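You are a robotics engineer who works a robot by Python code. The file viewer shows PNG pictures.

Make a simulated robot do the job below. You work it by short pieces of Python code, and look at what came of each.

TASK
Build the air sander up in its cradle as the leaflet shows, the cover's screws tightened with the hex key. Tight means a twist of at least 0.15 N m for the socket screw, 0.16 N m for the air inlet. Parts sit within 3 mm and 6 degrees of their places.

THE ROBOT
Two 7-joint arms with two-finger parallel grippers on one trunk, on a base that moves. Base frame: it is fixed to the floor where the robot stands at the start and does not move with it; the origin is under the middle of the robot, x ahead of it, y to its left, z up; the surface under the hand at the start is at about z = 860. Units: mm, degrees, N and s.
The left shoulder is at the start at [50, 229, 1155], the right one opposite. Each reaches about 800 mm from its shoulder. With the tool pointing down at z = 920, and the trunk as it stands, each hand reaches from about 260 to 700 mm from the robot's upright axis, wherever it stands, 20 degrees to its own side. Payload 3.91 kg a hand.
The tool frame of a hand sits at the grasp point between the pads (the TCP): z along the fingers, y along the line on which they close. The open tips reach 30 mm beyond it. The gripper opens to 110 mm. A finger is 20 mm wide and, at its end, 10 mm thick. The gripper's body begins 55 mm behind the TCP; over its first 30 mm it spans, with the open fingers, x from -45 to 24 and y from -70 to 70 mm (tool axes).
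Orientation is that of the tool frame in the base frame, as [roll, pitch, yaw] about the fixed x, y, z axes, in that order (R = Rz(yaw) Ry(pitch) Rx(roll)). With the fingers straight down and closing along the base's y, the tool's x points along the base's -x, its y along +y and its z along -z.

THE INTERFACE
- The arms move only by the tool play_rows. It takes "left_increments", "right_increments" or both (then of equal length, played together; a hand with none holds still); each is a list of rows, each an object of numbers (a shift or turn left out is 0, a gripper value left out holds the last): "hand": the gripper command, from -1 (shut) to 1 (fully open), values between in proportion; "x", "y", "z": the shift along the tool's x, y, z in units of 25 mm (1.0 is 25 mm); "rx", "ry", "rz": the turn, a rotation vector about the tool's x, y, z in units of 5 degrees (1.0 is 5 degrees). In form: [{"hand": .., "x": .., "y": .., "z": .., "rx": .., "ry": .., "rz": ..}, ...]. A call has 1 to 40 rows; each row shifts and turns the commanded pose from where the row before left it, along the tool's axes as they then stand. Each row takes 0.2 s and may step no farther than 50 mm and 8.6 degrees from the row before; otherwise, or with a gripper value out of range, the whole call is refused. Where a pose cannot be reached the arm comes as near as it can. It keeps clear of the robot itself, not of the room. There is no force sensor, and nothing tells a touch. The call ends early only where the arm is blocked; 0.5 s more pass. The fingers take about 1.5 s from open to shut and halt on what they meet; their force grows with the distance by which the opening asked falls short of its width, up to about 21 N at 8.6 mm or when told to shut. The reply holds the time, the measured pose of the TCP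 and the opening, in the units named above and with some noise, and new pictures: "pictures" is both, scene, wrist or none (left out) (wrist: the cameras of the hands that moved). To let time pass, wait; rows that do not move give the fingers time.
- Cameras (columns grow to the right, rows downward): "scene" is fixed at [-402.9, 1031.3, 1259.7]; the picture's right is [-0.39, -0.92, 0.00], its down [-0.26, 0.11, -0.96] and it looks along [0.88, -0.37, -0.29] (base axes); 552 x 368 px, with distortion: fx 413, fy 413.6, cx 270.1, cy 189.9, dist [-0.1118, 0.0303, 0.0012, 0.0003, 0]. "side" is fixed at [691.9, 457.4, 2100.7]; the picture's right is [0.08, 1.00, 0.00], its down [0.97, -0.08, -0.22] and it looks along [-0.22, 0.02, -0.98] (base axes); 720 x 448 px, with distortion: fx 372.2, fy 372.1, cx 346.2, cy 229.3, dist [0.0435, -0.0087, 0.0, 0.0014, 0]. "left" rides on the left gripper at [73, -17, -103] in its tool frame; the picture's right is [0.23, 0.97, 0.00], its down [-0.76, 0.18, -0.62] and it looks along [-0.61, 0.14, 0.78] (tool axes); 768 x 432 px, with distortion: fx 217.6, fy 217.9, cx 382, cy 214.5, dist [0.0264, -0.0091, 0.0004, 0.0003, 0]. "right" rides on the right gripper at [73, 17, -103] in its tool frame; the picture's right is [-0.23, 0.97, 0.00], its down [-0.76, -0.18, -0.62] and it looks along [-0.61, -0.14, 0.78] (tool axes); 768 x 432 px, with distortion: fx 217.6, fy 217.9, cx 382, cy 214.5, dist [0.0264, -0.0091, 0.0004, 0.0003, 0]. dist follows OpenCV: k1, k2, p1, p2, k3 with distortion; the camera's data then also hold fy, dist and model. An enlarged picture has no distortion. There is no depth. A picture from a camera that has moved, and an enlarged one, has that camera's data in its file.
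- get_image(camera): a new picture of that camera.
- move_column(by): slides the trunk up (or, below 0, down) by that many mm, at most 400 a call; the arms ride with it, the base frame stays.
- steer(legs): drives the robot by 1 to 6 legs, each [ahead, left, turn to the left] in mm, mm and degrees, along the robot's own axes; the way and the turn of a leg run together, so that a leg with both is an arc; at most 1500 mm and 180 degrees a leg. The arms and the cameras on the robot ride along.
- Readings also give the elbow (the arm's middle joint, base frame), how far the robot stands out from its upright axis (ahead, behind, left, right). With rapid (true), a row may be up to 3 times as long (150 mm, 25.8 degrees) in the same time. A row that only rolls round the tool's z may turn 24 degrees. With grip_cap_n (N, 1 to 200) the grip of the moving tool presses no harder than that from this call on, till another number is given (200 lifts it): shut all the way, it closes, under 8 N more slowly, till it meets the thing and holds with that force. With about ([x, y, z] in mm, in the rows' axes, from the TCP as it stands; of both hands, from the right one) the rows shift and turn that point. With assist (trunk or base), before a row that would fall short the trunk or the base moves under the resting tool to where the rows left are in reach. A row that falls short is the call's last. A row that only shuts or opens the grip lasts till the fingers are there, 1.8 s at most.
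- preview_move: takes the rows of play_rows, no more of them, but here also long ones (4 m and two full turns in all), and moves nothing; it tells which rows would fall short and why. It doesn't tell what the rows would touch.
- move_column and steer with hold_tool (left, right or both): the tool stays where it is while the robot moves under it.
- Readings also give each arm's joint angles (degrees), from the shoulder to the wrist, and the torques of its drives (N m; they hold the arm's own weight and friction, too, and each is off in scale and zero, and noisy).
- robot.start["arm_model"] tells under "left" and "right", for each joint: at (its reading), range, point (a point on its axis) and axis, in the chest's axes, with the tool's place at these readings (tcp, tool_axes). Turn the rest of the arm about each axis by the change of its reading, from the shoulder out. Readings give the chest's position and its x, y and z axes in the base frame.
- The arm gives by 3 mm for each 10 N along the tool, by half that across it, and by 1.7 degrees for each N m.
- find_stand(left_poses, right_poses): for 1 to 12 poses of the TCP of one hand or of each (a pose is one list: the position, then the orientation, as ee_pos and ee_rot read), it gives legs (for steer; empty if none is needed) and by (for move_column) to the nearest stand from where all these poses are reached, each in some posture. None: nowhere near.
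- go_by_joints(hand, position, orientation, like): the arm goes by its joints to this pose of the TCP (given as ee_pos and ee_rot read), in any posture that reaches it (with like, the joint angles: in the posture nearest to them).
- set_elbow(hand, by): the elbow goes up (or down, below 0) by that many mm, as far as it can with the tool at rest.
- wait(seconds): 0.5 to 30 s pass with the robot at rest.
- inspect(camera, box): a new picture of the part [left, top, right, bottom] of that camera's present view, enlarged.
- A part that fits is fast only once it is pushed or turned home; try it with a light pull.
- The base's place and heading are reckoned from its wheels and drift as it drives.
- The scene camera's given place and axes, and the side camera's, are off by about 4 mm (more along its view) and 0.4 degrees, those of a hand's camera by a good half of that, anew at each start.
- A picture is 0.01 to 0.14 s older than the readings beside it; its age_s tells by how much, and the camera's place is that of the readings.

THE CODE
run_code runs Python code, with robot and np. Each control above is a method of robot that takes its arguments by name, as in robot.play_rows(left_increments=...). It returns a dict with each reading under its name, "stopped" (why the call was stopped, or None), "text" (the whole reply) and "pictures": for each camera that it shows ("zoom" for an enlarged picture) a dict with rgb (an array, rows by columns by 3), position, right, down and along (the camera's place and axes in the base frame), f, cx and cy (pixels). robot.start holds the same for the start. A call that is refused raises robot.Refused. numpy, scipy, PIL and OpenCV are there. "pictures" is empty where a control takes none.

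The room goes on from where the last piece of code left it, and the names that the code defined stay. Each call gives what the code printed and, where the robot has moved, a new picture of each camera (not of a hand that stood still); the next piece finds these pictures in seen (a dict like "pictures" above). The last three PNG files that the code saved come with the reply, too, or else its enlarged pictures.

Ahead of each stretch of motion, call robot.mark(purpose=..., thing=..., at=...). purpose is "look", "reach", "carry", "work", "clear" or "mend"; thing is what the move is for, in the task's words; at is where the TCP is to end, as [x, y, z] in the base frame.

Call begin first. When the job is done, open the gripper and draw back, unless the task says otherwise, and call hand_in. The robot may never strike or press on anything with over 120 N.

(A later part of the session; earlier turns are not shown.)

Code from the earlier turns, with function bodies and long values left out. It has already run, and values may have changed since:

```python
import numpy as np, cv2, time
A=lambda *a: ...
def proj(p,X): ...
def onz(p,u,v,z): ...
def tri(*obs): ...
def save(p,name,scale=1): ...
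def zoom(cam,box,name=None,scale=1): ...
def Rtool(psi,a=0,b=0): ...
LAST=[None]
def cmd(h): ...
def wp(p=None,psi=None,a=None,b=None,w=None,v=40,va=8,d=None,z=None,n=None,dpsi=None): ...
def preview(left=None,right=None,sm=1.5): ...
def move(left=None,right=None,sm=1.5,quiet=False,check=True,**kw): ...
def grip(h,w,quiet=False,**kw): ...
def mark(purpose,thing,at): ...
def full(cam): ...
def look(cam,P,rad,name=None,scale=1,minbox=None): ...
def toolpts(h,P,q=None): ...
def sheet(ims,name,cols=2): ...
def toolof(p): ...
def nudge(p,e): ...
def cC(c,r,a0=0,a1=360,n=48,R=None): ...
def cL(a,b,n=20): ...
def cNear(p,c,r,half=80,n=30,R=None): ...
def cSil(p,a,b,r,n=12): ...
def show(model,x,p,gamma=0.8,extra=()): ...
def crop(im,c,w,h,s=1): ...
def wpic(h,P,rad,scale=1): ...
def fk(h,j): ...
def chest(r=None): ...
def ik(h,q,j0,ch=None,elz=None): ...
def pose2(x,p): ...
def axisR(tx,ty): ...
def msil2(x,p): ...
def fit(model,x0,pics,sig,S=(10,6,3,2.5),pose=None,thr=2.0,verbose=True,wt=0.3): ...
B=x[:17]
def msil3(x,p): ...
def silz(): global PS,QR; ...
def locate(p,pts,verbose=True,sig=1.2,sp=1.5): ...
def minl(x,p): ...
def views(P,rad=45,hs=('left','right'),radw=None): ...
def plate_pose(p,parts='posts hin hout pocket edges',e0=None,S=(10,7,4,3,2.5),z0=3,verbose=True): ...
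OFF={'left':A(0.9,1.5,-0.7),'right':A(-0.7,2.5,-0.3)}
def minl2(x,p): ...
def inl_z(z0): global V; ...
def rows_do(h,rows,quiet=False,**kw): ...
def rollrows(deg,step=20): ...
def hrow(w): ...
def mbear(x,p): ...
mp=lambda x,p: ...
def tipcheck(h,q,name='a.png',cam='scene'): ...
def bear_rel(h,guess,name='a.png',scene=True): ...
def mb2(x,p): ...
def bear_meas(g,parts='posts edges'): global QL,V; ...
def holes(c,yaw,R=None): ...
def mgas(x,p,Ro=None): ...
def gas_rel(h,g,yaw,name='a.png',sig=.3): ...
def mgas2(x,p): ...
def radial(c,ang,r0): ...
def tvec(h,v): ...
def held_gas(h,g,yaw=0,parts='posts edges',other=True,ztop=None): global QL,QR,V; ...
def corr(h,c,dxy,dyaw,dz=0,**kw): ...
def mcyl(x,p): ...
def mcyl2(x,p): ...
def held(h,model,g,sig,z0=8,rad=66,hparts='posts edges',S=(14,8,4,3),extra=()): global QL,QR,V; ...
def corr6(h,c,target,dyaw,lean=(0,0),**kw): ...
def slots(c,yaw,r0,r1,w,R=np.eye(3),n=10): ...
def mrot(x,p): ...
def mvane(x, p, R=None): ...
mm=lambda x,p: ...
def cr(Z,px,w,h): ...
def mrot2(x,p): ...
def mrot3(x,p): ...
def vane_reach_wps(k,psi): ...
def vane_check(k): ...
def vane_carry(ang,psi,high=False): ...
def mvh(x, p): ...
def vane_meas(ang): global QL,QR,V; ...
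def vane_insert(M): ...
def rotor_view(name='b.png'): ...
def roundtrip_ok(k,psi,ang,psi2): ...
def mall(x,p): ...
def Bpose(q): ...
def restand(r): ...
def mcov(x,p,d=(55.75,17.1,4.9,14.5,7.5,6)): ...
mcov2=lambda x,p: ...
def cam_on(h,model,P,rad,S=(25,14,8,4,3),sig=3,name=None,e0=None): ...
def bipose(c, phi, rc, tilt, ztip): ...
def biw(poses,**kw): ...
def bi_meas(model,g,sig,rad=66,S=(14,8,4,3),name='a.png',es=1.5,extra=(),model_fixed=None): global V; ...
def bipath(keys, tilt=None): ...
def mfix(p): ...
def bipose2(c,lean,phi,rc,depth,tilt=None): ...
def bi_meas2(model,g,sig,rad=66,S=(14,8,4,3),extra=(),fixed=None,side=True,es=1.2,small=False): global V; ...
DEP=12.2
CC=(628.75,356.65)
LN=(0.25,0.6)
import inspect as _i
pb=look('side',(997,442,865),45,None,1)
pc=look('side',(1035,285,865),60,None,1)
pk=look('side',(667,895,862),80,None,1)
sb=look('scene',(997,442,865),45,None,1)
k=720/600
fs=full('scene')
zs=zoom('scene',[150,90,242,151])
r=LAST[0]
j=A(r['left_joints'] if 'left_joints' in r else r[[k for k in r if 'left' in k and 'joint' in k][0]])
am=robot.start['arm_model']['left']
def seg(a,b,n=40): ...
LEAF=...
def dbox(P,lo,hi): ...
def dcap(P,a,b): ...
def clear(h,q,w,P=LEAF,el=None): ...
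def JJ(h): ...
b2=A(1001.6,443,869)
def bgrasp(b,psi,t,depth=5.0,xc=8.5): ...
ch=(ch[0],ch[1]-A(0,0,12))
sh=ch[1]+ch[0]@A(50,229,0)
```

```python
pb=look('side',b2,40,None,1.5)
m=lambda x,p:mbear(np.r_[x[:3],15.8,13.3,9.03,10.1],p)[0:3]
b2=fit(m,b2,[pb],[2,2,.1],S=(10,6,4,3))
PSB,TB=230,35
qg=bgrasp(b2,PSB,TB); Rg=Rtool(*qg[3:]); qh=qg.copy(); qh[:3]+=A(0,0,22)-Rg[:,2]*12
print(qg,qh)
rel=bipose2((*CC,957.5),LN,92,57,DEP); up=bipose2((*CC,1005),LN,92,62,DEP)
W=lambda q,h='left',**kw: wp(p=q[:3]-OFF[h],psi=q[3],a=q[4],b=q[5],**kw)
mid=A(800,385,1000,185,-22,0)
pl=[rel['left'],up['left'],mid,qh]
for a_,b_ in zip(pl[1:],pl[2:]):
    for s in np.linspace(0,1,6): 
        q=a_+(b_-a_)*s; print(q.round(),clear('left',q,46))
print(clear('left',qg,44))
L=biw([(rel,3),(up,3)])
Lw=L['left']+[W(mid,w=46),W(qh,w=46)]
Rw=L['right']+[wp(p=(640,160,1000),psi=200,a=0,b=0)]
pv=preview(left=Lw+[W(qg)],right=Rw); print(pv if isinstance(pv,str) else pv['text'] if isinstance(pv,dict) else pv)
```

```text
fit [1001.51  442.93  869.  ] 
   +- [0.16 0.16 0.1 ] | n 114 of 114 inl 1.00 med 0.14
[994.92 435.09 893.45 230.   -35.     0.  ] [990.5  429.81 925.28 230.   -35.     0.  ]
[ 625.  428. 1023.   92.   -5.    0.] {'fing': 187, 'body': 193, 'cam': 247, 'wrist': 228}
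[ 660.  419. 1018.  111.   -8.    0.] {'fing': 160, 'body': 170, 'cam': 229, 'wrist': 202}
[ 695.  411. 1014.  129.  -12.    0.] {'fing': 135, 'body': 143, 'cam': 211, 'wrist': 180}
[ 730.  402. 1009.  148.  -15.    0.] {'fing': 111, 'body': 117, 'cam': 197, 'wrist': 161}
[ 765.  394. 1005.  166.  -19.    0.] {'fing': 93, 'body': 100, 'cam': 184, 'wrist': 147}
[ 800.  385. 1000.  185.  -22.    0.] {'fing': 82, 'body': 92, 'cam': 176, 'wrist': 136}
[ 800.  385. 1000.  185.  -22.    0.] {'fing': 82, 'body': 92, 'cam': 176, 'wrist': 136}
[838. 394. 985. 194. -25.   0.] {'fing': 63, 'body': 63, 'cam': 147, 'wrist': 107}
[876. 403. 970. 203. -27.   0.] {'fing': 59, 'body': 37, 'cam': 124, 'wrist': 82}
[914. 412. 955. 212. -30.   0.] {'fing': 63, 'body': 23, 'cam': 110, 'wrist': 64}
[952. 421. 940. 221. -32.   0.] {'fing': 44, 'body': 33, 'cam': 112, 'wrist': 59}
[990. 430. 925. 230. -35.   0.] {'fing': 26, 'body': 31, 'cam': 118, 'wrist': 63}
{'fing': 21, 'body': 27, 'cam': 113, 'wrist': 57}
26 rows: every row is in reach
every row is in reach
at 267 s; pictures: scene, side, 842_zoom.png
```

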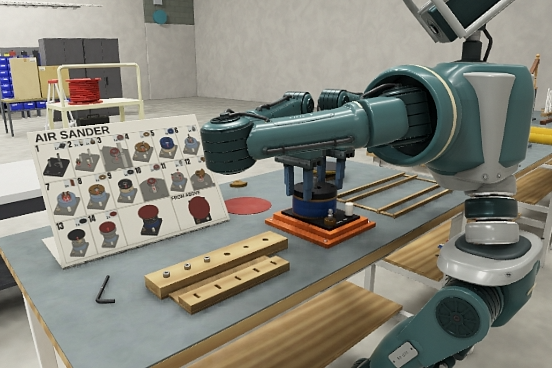

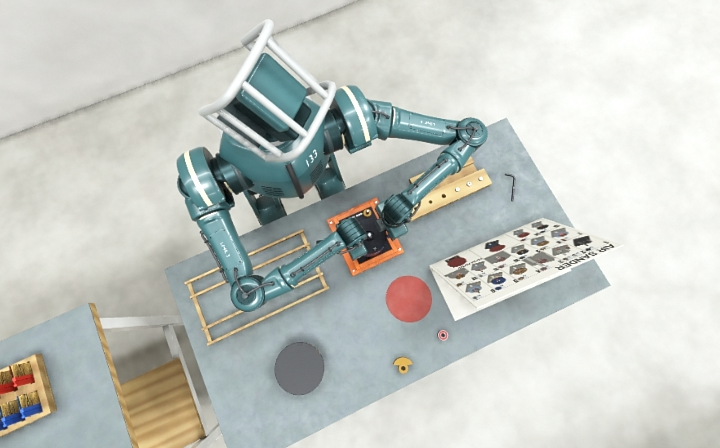

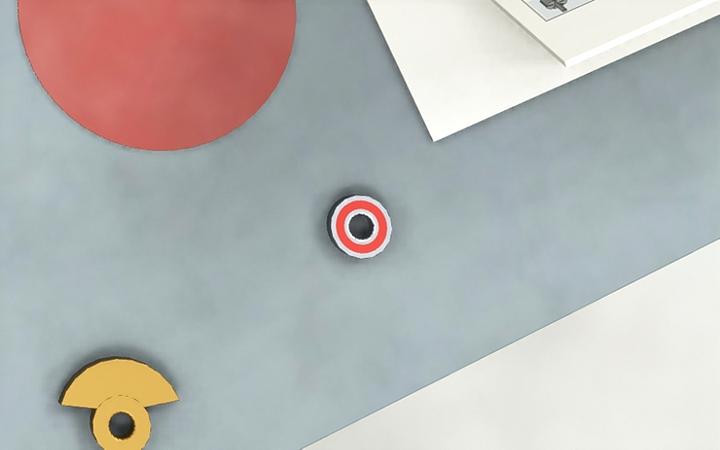

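```python
mark('clear','cover',up['left'][:3])
move(**L,sm=1.0,quiet=True)
mid=A(790,378,1003,185,-22,0); mid2=A(915,385,955,218,-31,0)
mark('reach','second bearing',qh[:3])
move(left=[W(mid,w=46),W(mid2,w=46),W(qh,w=46)],right=[wp(p=(640,160,1000),psi=200,a=0,b=0)])
x,q=bear_rel('left',b2,scene=False)
pc=look('side',(629,357,956),70,None,1.5); 
xc_=fit(mcov2,A(B[0],B[1],956,0,0,0),[pc,look('scene',(629,357,956),70,None,2)],[2,2,2,2,1,1],S=(8,4,3))
```

```text
t=273.1 left cmd [989.4  426.51 926.58 230.   -35.     0.  ] err [ 1.19  1.05 -0.68 -0.36  0.1  -0.2 ] w 44.7 
    j [ 77.   11.2 -79.4  43.2  40.6 -81.8  84.6] tq [15.25  0.75  4.32  2.53 -0.62  0.07  0.1 ]
t=273.1 right cmd [ 640.  160. 1000.  200.   -0.    0.] err [-1.67  0.36  0.6   0.24 -0.1  -0.1 ] w 44.6 
    j [ 84.8  26.8 -81.3 121.2  89.1 -97.8  73.8] tq [16.78  1.52  7.75  0.05  0.17  0.07  0.19]
fit [1001.52  442.93  869.     -0.73   -0.07    0.02] 
   +- [0.3  0.3  0.3  0.69 1.02 0.9 ] | n 41 of 114 inl 0.39 med 1.41
tool [991.31 429.11 925.66 229.57 -34.91  -0.18] -cmd [ 1.91  2.6  -0.92 -0.43  0.09 -0.18] bearing in tool [18.37  1.02 56.28]
fit [628.63 357.06 955.78  -0.31  -0.    -0.06] 
   +- [0.11 0.12 0.08 0.25 0.11 0.11] | n 396 of 426 inl 0.94 med 0.28
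at 273 s; pictures: scene, right, left, side, a.png
```

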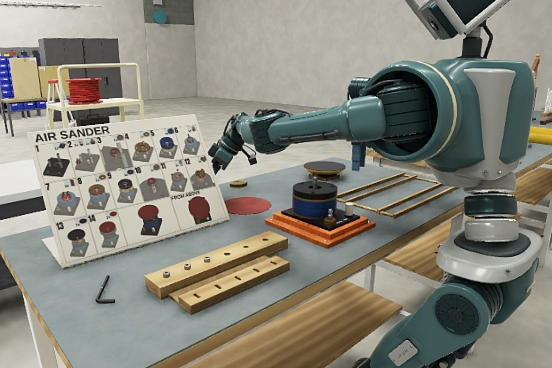

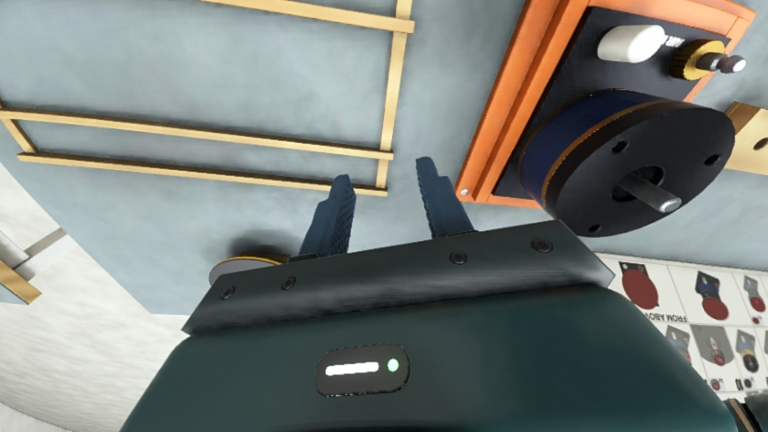

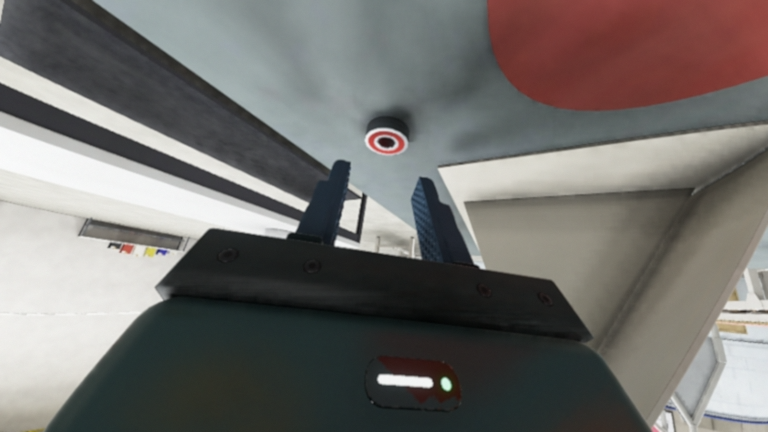

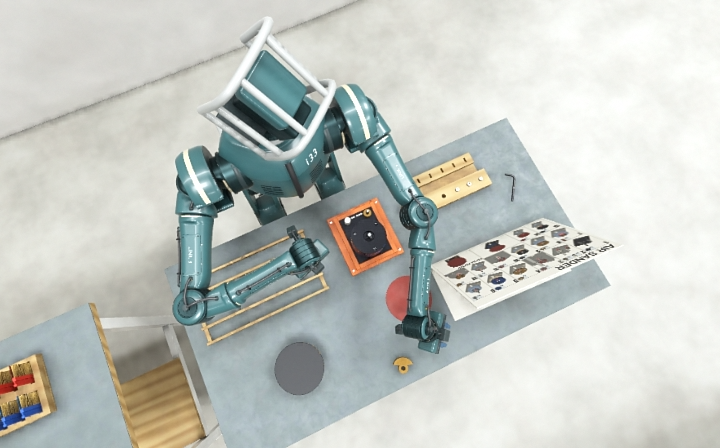

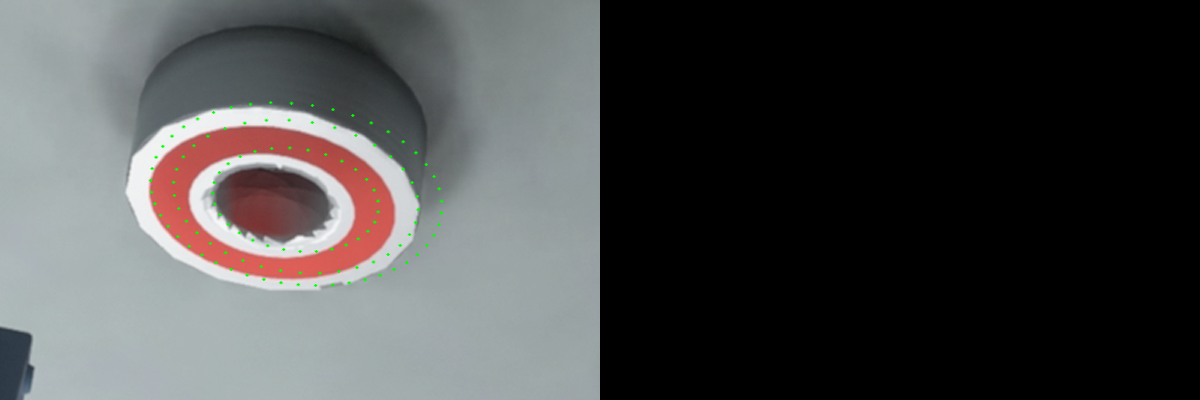

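```python
P=wpic('left',b2,35,1.5)
def redc(p,z):
    im=p['rgb'].astype(int); mk=((im[...,0]-im[...,1])>55)&(im[...,0]>150)
    n,lab,st,ce=cv2.connectedComponentsWithStats(mk.astype('uint8')); c0=proj(p,b2)
    i=min([i for i in range(1,n) if st[i,4]>500],key=lambda i:np.linalg.norm(ce[i]-c0))
    return onz(p,st[i,0]+st[i,2]/2,st[i,1]+st[i,3]/2,z)
g=redc(P,869); print(g)
m=lambda x,p:mbear(np.r_[x[:3],15.8,13.3,9.03,10.1],p)[1:4]
xb=fit(m,g,[P],[2,2,1.0],S=(10,6,4,3))
q=toolof(P); print(q-cmd('left'),'in tool',Rtool(*q[3:]).T@(xb-q[:3]))
ps=look('side',b2,40,None,1.5)
sheet([crop(show(m,xb,P),proj(P,xb),600,400),crop(show(m,b2,ps),proj(ps,b2),600,400)],'a.png')
```

```text
[1004.77  442.45  869.  ]
fit [1004.41  441.85  870.  ] 
   +- [0.24 0.36 0.33] | n 95 of 96 inl 1.00 med 0.16
[ 2.65  2.66 -0.93 -0.43  0.09 -0.18] in tool [17.36 -1.37 55.74]
at 273 s; pictures: a.png
```

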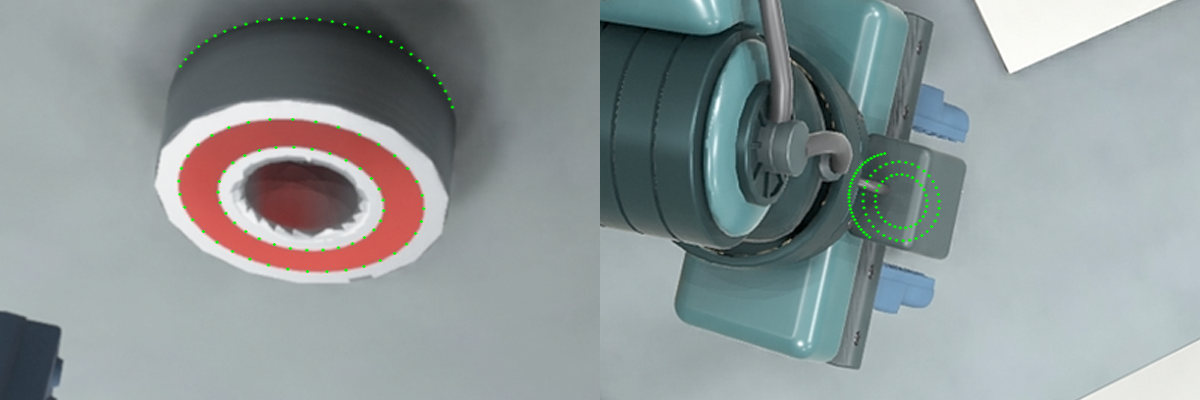

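```python
R=Rtool(*q[3:]); d=R@(A(17.3,-1.4,56.2)-A(5.63,0,25.9)); print(d)
mark('reach','second bearing',cmd('left')[:3]+d)
move(left=[wp(d=d,w=42,v=12)],sm=1.0)
P=wpic('left',xb,35,1.5); q=toolof(P)
xb2=fit(m,xb,[P],[2,2,1.0],S=(14,8,4,3)); print('in tool',Rtool(*q[3:]).T@(xb2-q[:3]))
sheet([crop(show(m,xb2,P),proj(P,xb2),900,600)],'a.png',1)
```

```text
[  6.03   5.07 -31.53]
t=274.3 left cmd [995.43 431.58 895.05 230.   -35.     0.  ] err [ 1.55  1.47 -1.25 -0.06  0.1  -0.4 ] w 41.9 
    j [ 75.2   8.6 -78.8  36.5  39.2 -77.7  83.2] tq [15.99  0.72  3.79  2.66 -0.55 -0.01  0.1 ]
fit [1003.85  441.23  870.63] 
   +- [0.25 0.41 0.26] | n 86 of 96 inl 0.99 med 0.13
in tool [ 6.   -0.02 25.24]
at 274 s; pictures: scene, left, side, a.png
```

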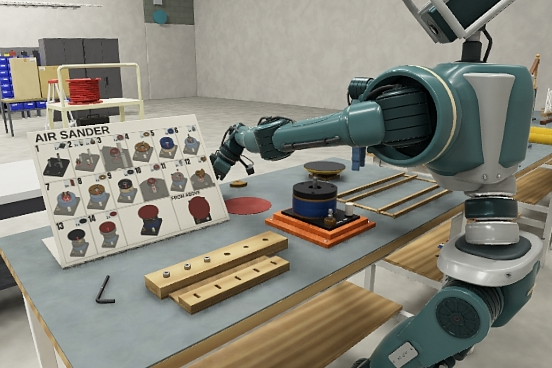

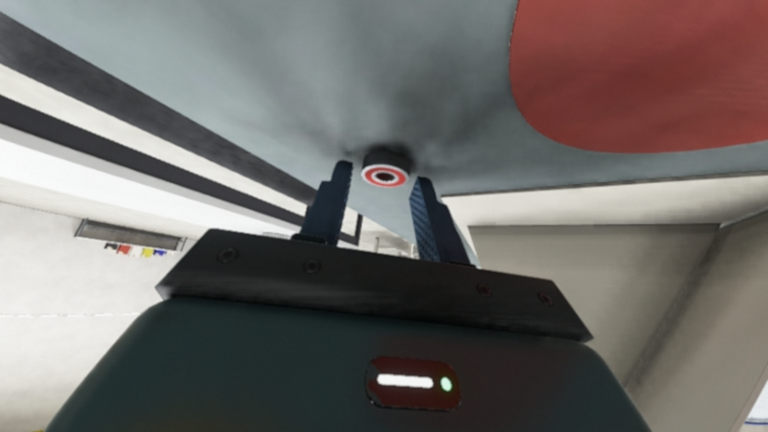

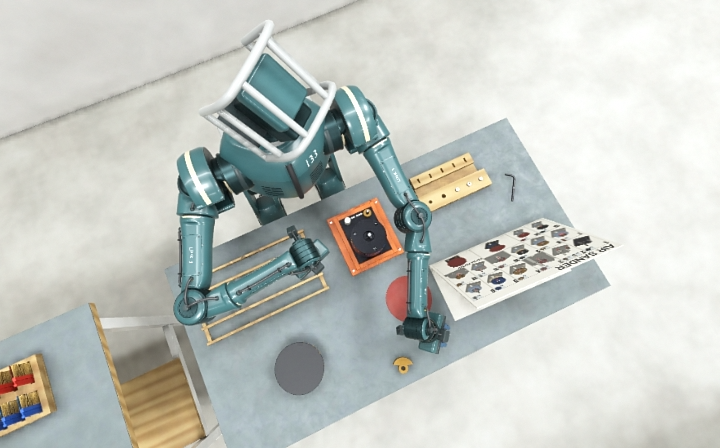

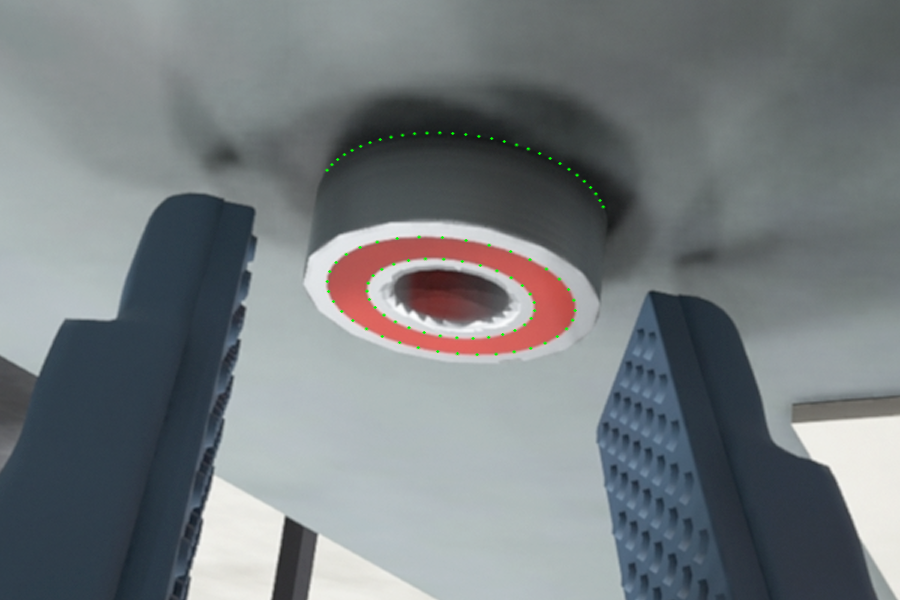

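```python
grip('left',0,grip_cap_n=200)
mark('carry','second bearing',(629,357,1020))
move(left=[wp(d=(-6,-7,25),v=14)],sm=1.0)
def bear_held(h,g,other=False):
    P=wpic(h,g,35,1.5); q=toolof(P)
    x=fit(mb2,np.r_[g,0,0],[P],[2,2,2,4,4],S=(14,8,4,3)); R=Rtool(*q[3:])
    print('in tool',R.T@(x[:3]-q[:3]),'axis in tool',R.T@axisR(x[3],x[4])[:,2],'tool',q)
    sheet([crop(show(mb2,x,P),proj(P,x[:3]),900,600)],'a.png',1); return x,q
q=toolof(look('left',xb,35)); x,q=bear_held('left',toolpts('left',(6,0,25.3),q))
```

```text
t=275.1 left cmd [995.43 431.58 895.05 230.   -35.     0.  ] err [ 1.55  1.47 -0.85  0.14 -0.    0.1 ] w 29.4 
    j [ 75.1   9.  -78.7  37.3  39.2 -77.7  83.5] tq [15.77  0.52  3.96  2.11 -0.58  0.04  0.06]
t=276.0 left cmd [989.43 424.58 920.05 230.   -35.     0.  ] err [ 1.36  2.06  0.45  0.14 -0.    0.1 ] w 29.4 
    j [ 77.   11.3 -77.1  44.1  39.1 -83.4  84.3] tq [16.02 -0.14  4.49  2.03 -0.54 -0.02  0.02]
fit [998.41 432.25 896.64  -0.22   0.11] 
   +- [0.3  0.45 0.29 0.41 0.39] | n 123 of 126 inl 1.00 med 0.18
in tool [ 6.44 -0.31 24.87] axis in tool [-0.57  0.   -0.82] tool [992.35 425.63 920.72 230.02 -34.93   0.17]
at 276 s; pictures: scene, left, side, a.png
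```

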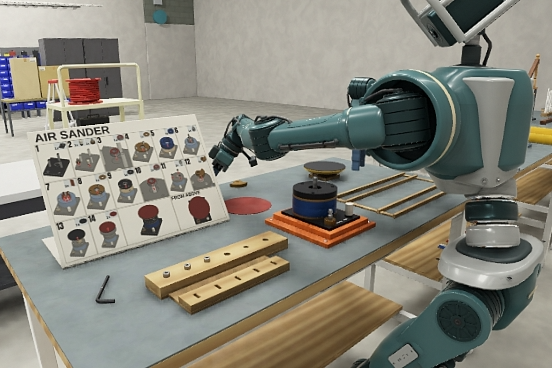

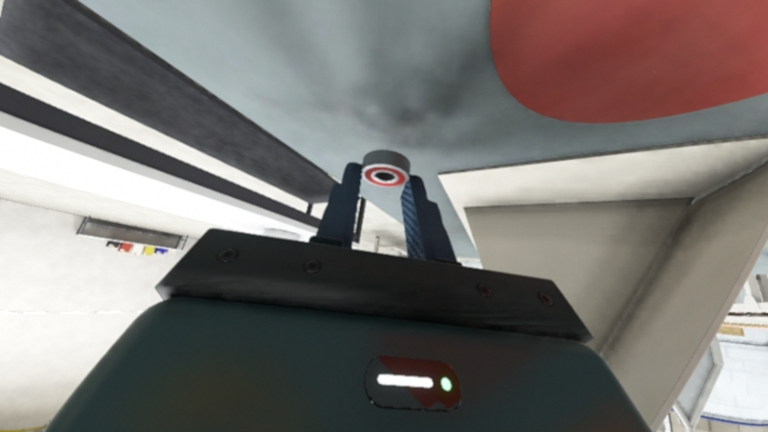

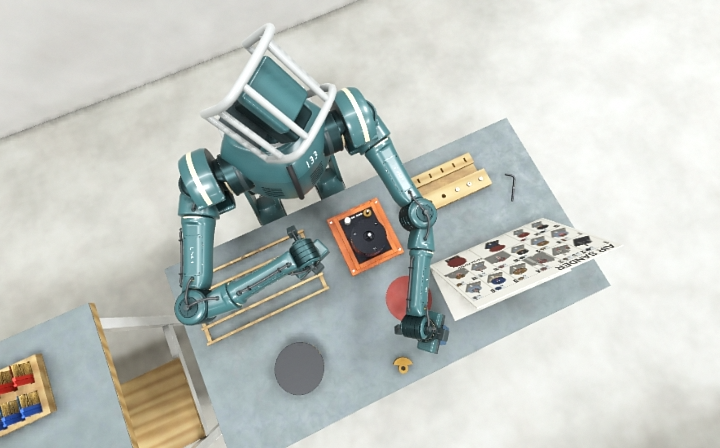

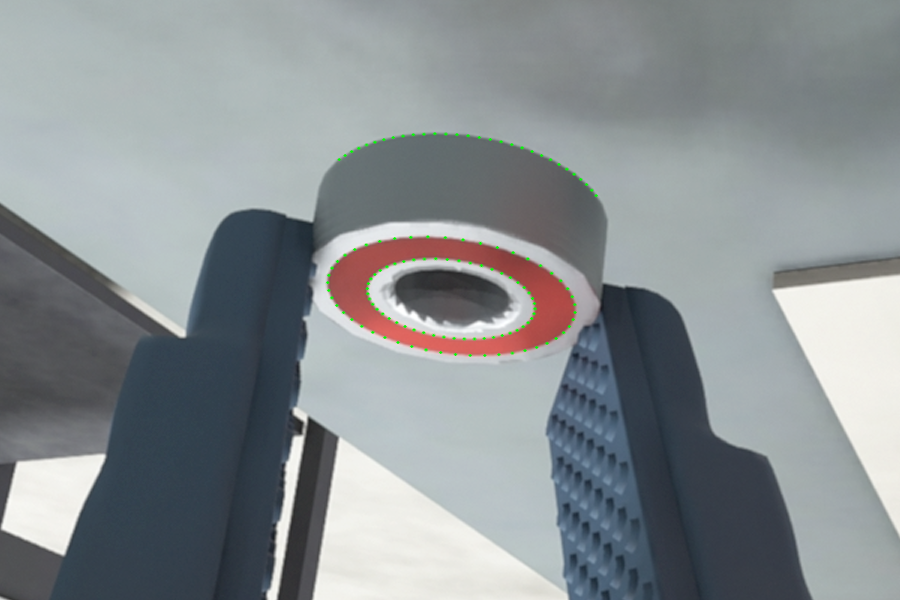

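```python
TB_=A(6.4,-0.3,24.9)
def hold_pose(c,psi,a,b,t): return np.r_[A(c)-Rtool(psi,a,b)@t,psi,a,b]
qa=hold_pose((B[0],B[1],997),100,-35,0,TB_); print(qa)
mids=[A(915,383,968,215,-35,0),A(770,362,1018,165,-35,0)]
pl=[cmd('left')]+mids
for a_,b_ in zip(pl,pl[1:]): print([min(clear('left',a_+(b_-a_)*s,30).values()) for s in np.linspace(0,1,6)])
mark('carry','second bearing',qa[:3])
move(left=[W(mids[0],v=32),W(mids[1],v=32),W(qa,v=28)])
def shaft(p,c=None,ztop=982,z0=960): 
    c=B[:2] if c is None else c
    return [cC(A(c[0],c[1],ztop),4.8,n=24)]+list(cSil(p,A(c[0],c[1],z0),6,ztop-2-z0)) if 0 else []
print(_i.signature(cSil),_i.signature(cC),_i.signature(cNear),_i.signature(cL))
V=views((629,357,975),66)
sheet([cv2.resize(p['rgb'],(660,int(660*p['rgb'].shape[0]/p['rgb'].shape[1]))) for p in V.values()],'a.png',2)
```

```text
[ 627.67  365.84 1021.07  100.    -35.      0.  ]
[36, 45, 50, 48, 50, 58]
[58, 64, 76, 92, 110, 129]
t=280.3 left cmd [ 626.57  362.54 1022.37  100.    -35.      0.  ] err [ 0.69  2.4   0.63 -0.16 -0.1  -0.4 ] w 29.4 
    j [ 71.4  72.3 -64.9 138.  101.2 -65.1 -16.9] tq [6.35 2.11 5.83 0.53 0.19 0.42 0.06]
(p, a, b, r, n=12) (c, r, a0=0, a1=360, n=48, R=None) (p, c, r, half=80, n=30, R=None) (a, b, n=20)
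at 280 s; pictures: scene, left, side, a.png
```

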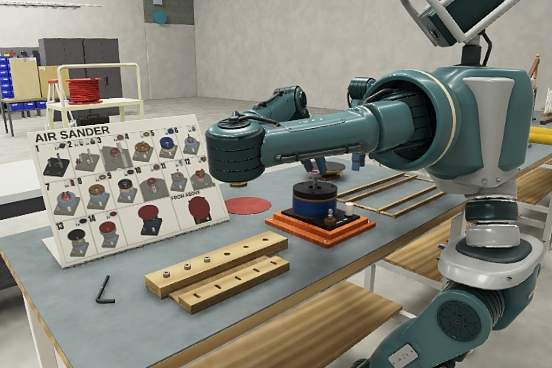

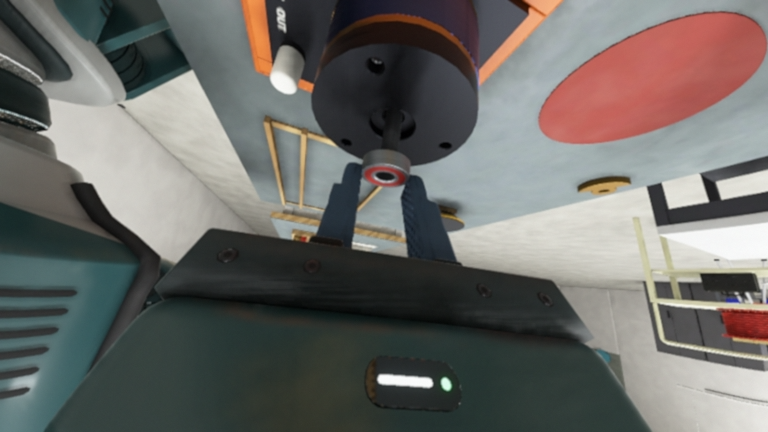

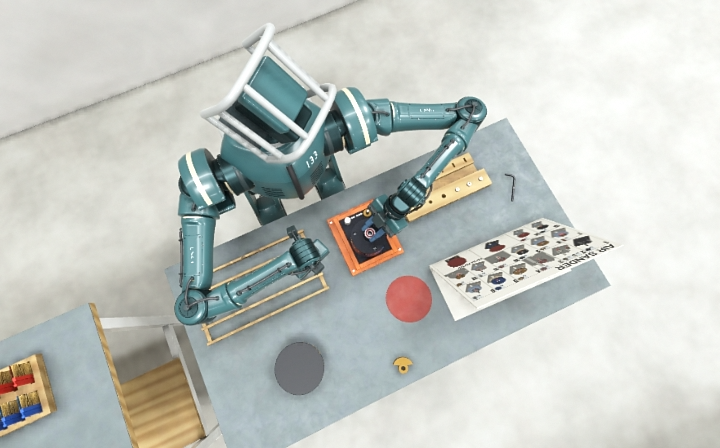

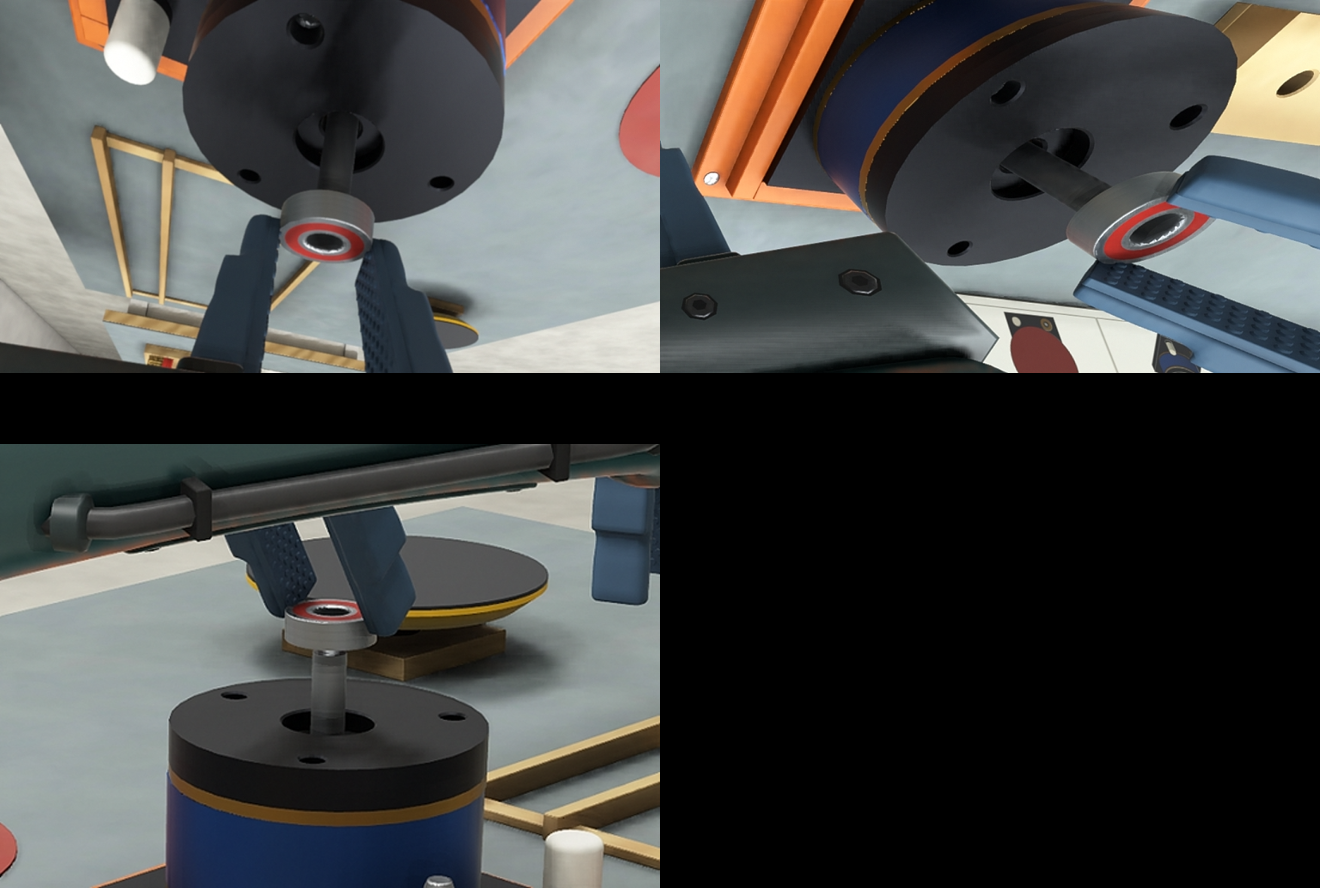

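```python
XC=A([628.7,357.0,955.78,-0.25,0,0])
def regcov(V,extra=None,S=(16,10,6,4,3)):
    for k,p in V.items():
        if k in('left','right'):
            p['cam0']=p['position'].copy()
            e0=np.r_[(cmd(k)[:3]+OFF[k]-toolof(p)[:3])*0.5,0,0,0]
            e=fit(lambda x,p:mcov2(XC,p)+(extra(p) if extra else []),e0,[p],[1.5,1.5,1.5,.1,.1,.1],S=S,pose=lambda x,p:nudge(p,x),verbose=False)
            V[k]=nudge(p,e); print(k,'tool-cmd',toolof(V[k])-cmd(k))
    return V
def lst(x): return list(x) if isinstance(x,list) else [x]
def mshaft(x,p,z0=960,z1=979): return lst(cSil(p,A(x[0],x[1],z0),A(x[0],x[1],z1),6.0))
def shw(model,x,V,c,size=(760,560),out=(660,486),name='a.png',cols=2,extra=()):
    sheet([cv2.resize(crop(show(model,x,p,0.8,extra),proj(p,c),*size),out,interpolation=cv2.INTER_AREA) for p in V.values()],name,cols)
V['side']=look('side',(629,357,975),66,None,1.5)
V=regcov(V)
xs=fit(mshaft,B[:2],[V[k] for k in('left','right','scene')],[1,1],S=(8,4,3))
xb=fit(mb2,A(B[0],B[1],997,0,0),list(V.values()),[2,2,2,3,3],S=(14,8,4,3))
shw(lambda x,p:mb2(xb,p)+mshaft(xs,p)+mcov2(XC,p),0,V,(629,357,978))
```

```text
left tool-cmd [-0.15  4.94 -1.31 -0.2  -0.1  -0.38]
right tool-cmd [-1.6   2.19 -0.4   0.39 -0.18 -0.08]
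fit [629.25 356.82] 
   +- [0.14 0.27] | n 63 of 72 inl 0.73 med 0.71
fit [628.09 357.93 996.31  -0.83  -0.02] 
   +- [0.1  0.1  0.06 0.52 0.4 ] | n 417 of 504 inl 0.81 med 0.52
at 280 s; pictures: a.png
```

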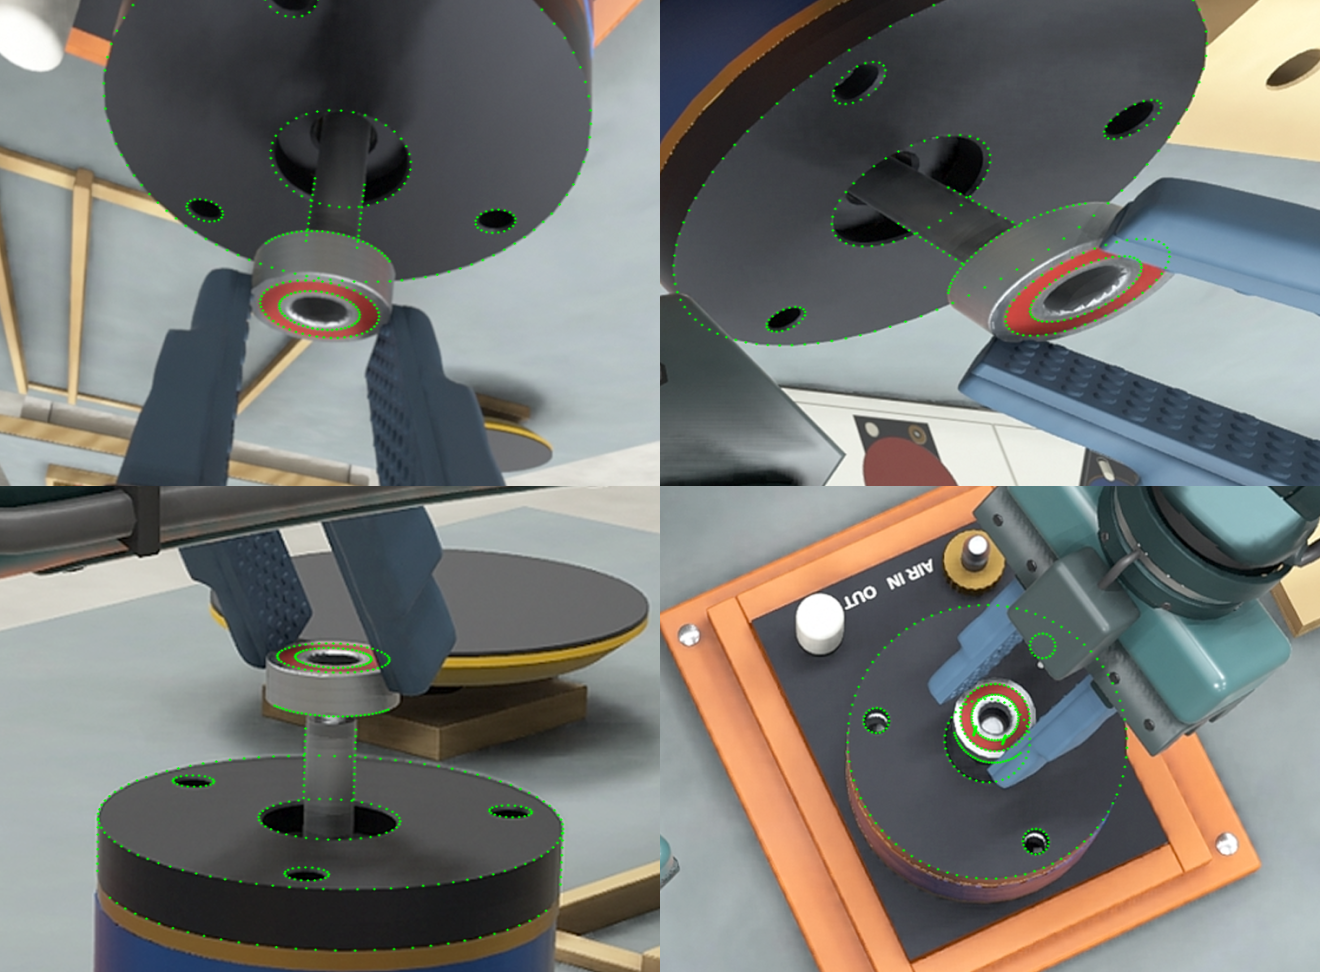

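```python
move(left=[wp(d=(0.9,-1.0,-2),n=1),wp(d=(0,0,-8),n=2)],sm=1.0)
def bear_meas(g):
    global V
    V=views((629,357,975),66); V['side']=look('side',(629,357,975),66,None,1.5); regcov(V)
    xb=fit(mb2,g,list(V.values()),[2,2,2,3,3],S=(14,8,4,3))
    shw(lambda x,p:mb2(xb,p)+mcov2(XC,p),0,V,(629,357,970),out=(500,368)); return xb
xb=bear_meas(xb+A(.9,-1,-10,0,0))
```

```text
t=281.4 left cmd [ 627.47  361.54 1012.37  100.    -35.      0.  ] err [ 1.2   2.59 -0.37  0.14 -0.2  -0.2 ] w 29.4 
    j [ 70.1  72.1 -65.9 137.9  99.4 -64.  -17. ] tq [6.2  3.29 5.55 1.25 0.1  0.51 0.04]
left tool-cmd [ 0.43  4.63 -1.22 -0.07 -0.08 -0.26]
right tool-cmd [-1.55  2.22 -0.43  0.39 -0.18 -0.08]
fit [629.46 356.66 986.44  -0.52  -0.46] 
   +- [0.1  0.1  0.06 0.53 0.4 ] | n 398 of 504 inl 0.85 med 0.38
at 281 s; pictures: scene, left, side, a.png
```

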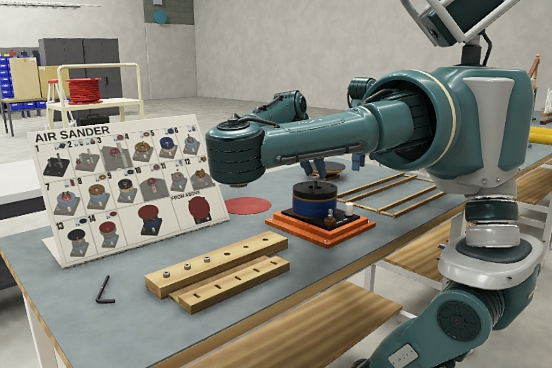

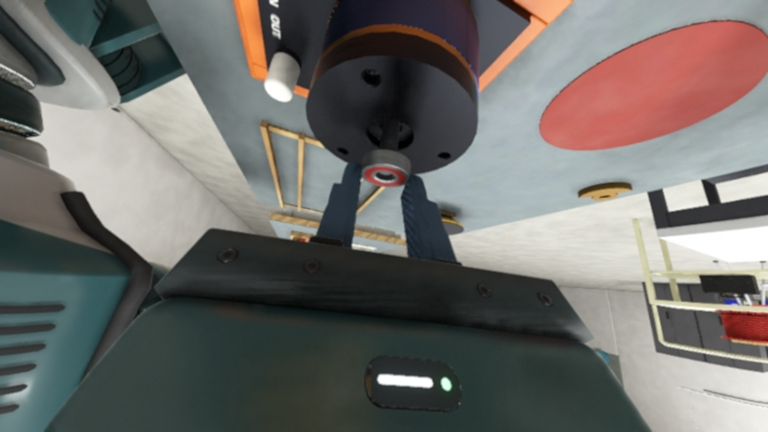

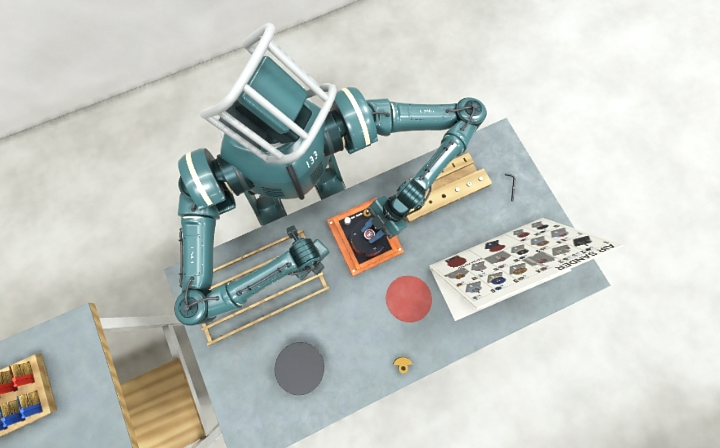

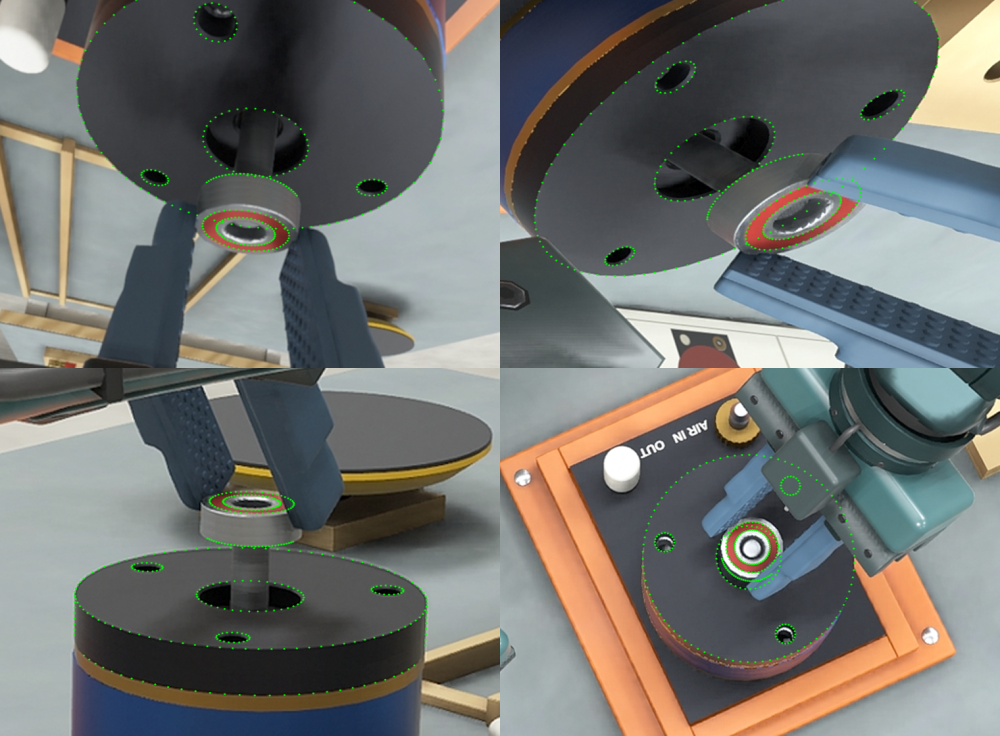

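```python
move(left=[wp(d=(-0.6,0.3,-14),n=2),wp(d=(0,0,-9.6),n=3)],sm=1.0)
xb=bear_meas(xb+A(-.6,.3,-23.6,0,0))
```

```text
t=283.0 left cmd [626.87 361.84 988.77 100.   -35.     0.  ] err [ 0.9   1.54  0.83  0.14 -0.2  -0.2 ] w 29.4 
    j [ 66.7  72.4 -67.9 138.   95.5 -61.3 -18.2] tq [5.89 2.93 5.62 1.3  0.05 0.53 0.04]
left tool-cmd [ 0.55  4.65 -0.54 -0.09  0.05 -0.3 ]
right tool-cmd [-1.57  2.24 -0.43  0.38 -0.18 -0.08]
fit [629.   356.99 963.6   -0.42  -0.55] 
   +- [0.11 0.11 0.08 0.68 0.51] | n 328 of 504 inl 0.79 med 0.32
at 283 s; pictures: scene, left, side, a.png
```

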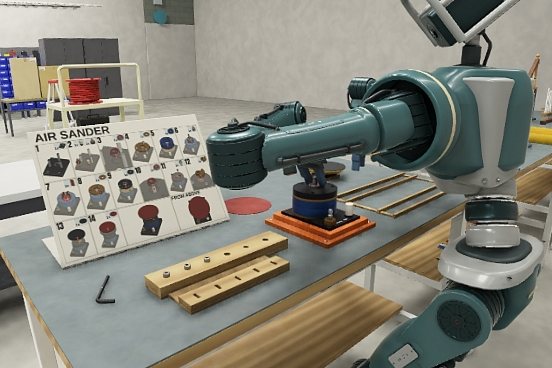

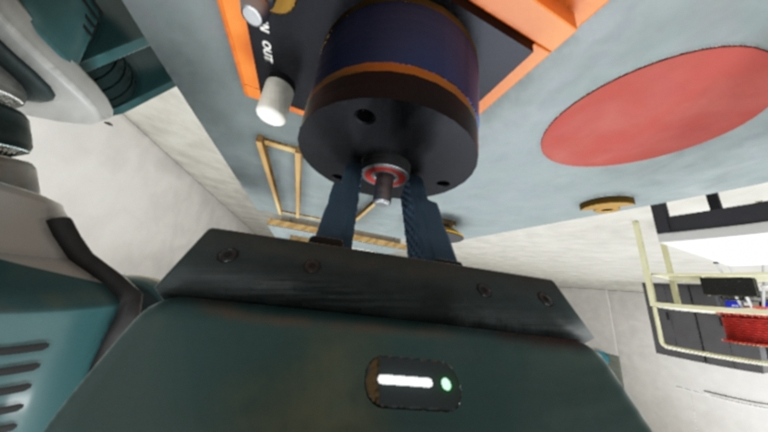

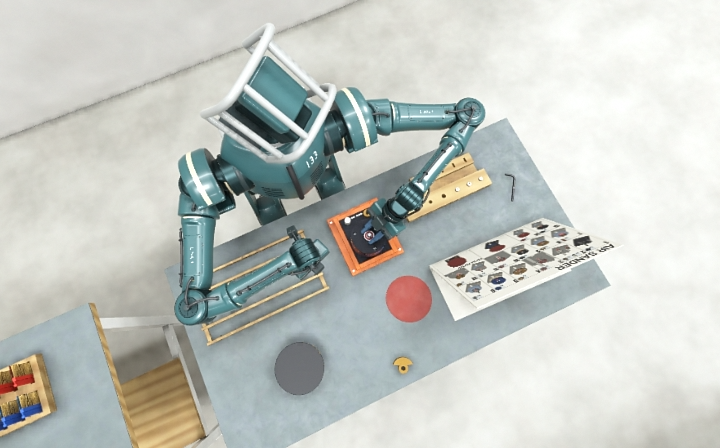

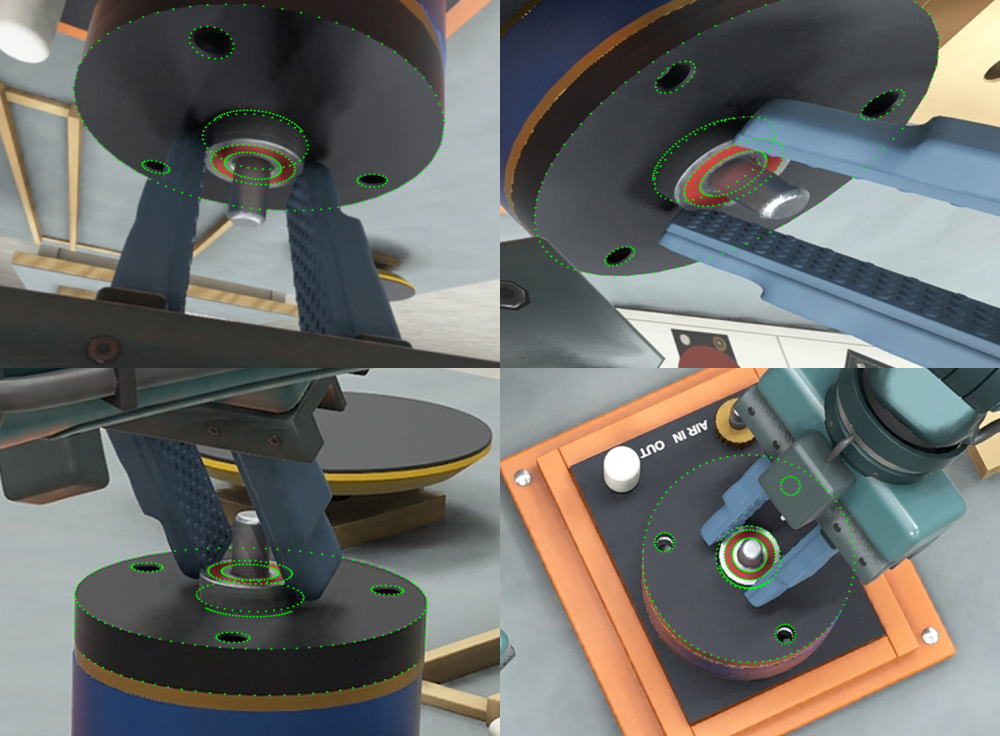

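```python
mark('clear','second bearing',cmd('left')[:3])
move(left=[wp(d=(0,0,-0.7),n=1),wp(w=38,n=2),wp(d=(-1,6,9),w=38,n=2)],sm=0.6)
xb=bear_meas(A(628.9,357,959.8,0,0))
```

```text
t=284.7 left cmd [625.87 367.84 997.07 100.   -35.     0.  ] err [ 0.91  2.04  0.53  0.14  0.   -0.2 ] w 37.4 
    j [ 67.5  73.7 -66.7 138.   97.9 -62.1 -19.3] tq [6.38 3.11 5.7  1.19 0.15 0.39 0.01]
left tool-cmd [ 0.76  4.5  -0.49 -0.05 -0.1  -0.27]
right tool-cmd [-1.63  2.25 -0.4   0.38 -0.18 -0.08]
fit [628.95 357.01 957.63   0.04  -0.23] 
   +- [0.07 0.09 0.07 0.52 0.45] | n 373 of 504 inl 0.91 med 0.24
at 285 s; pictures: scene, left, side, a.png
```

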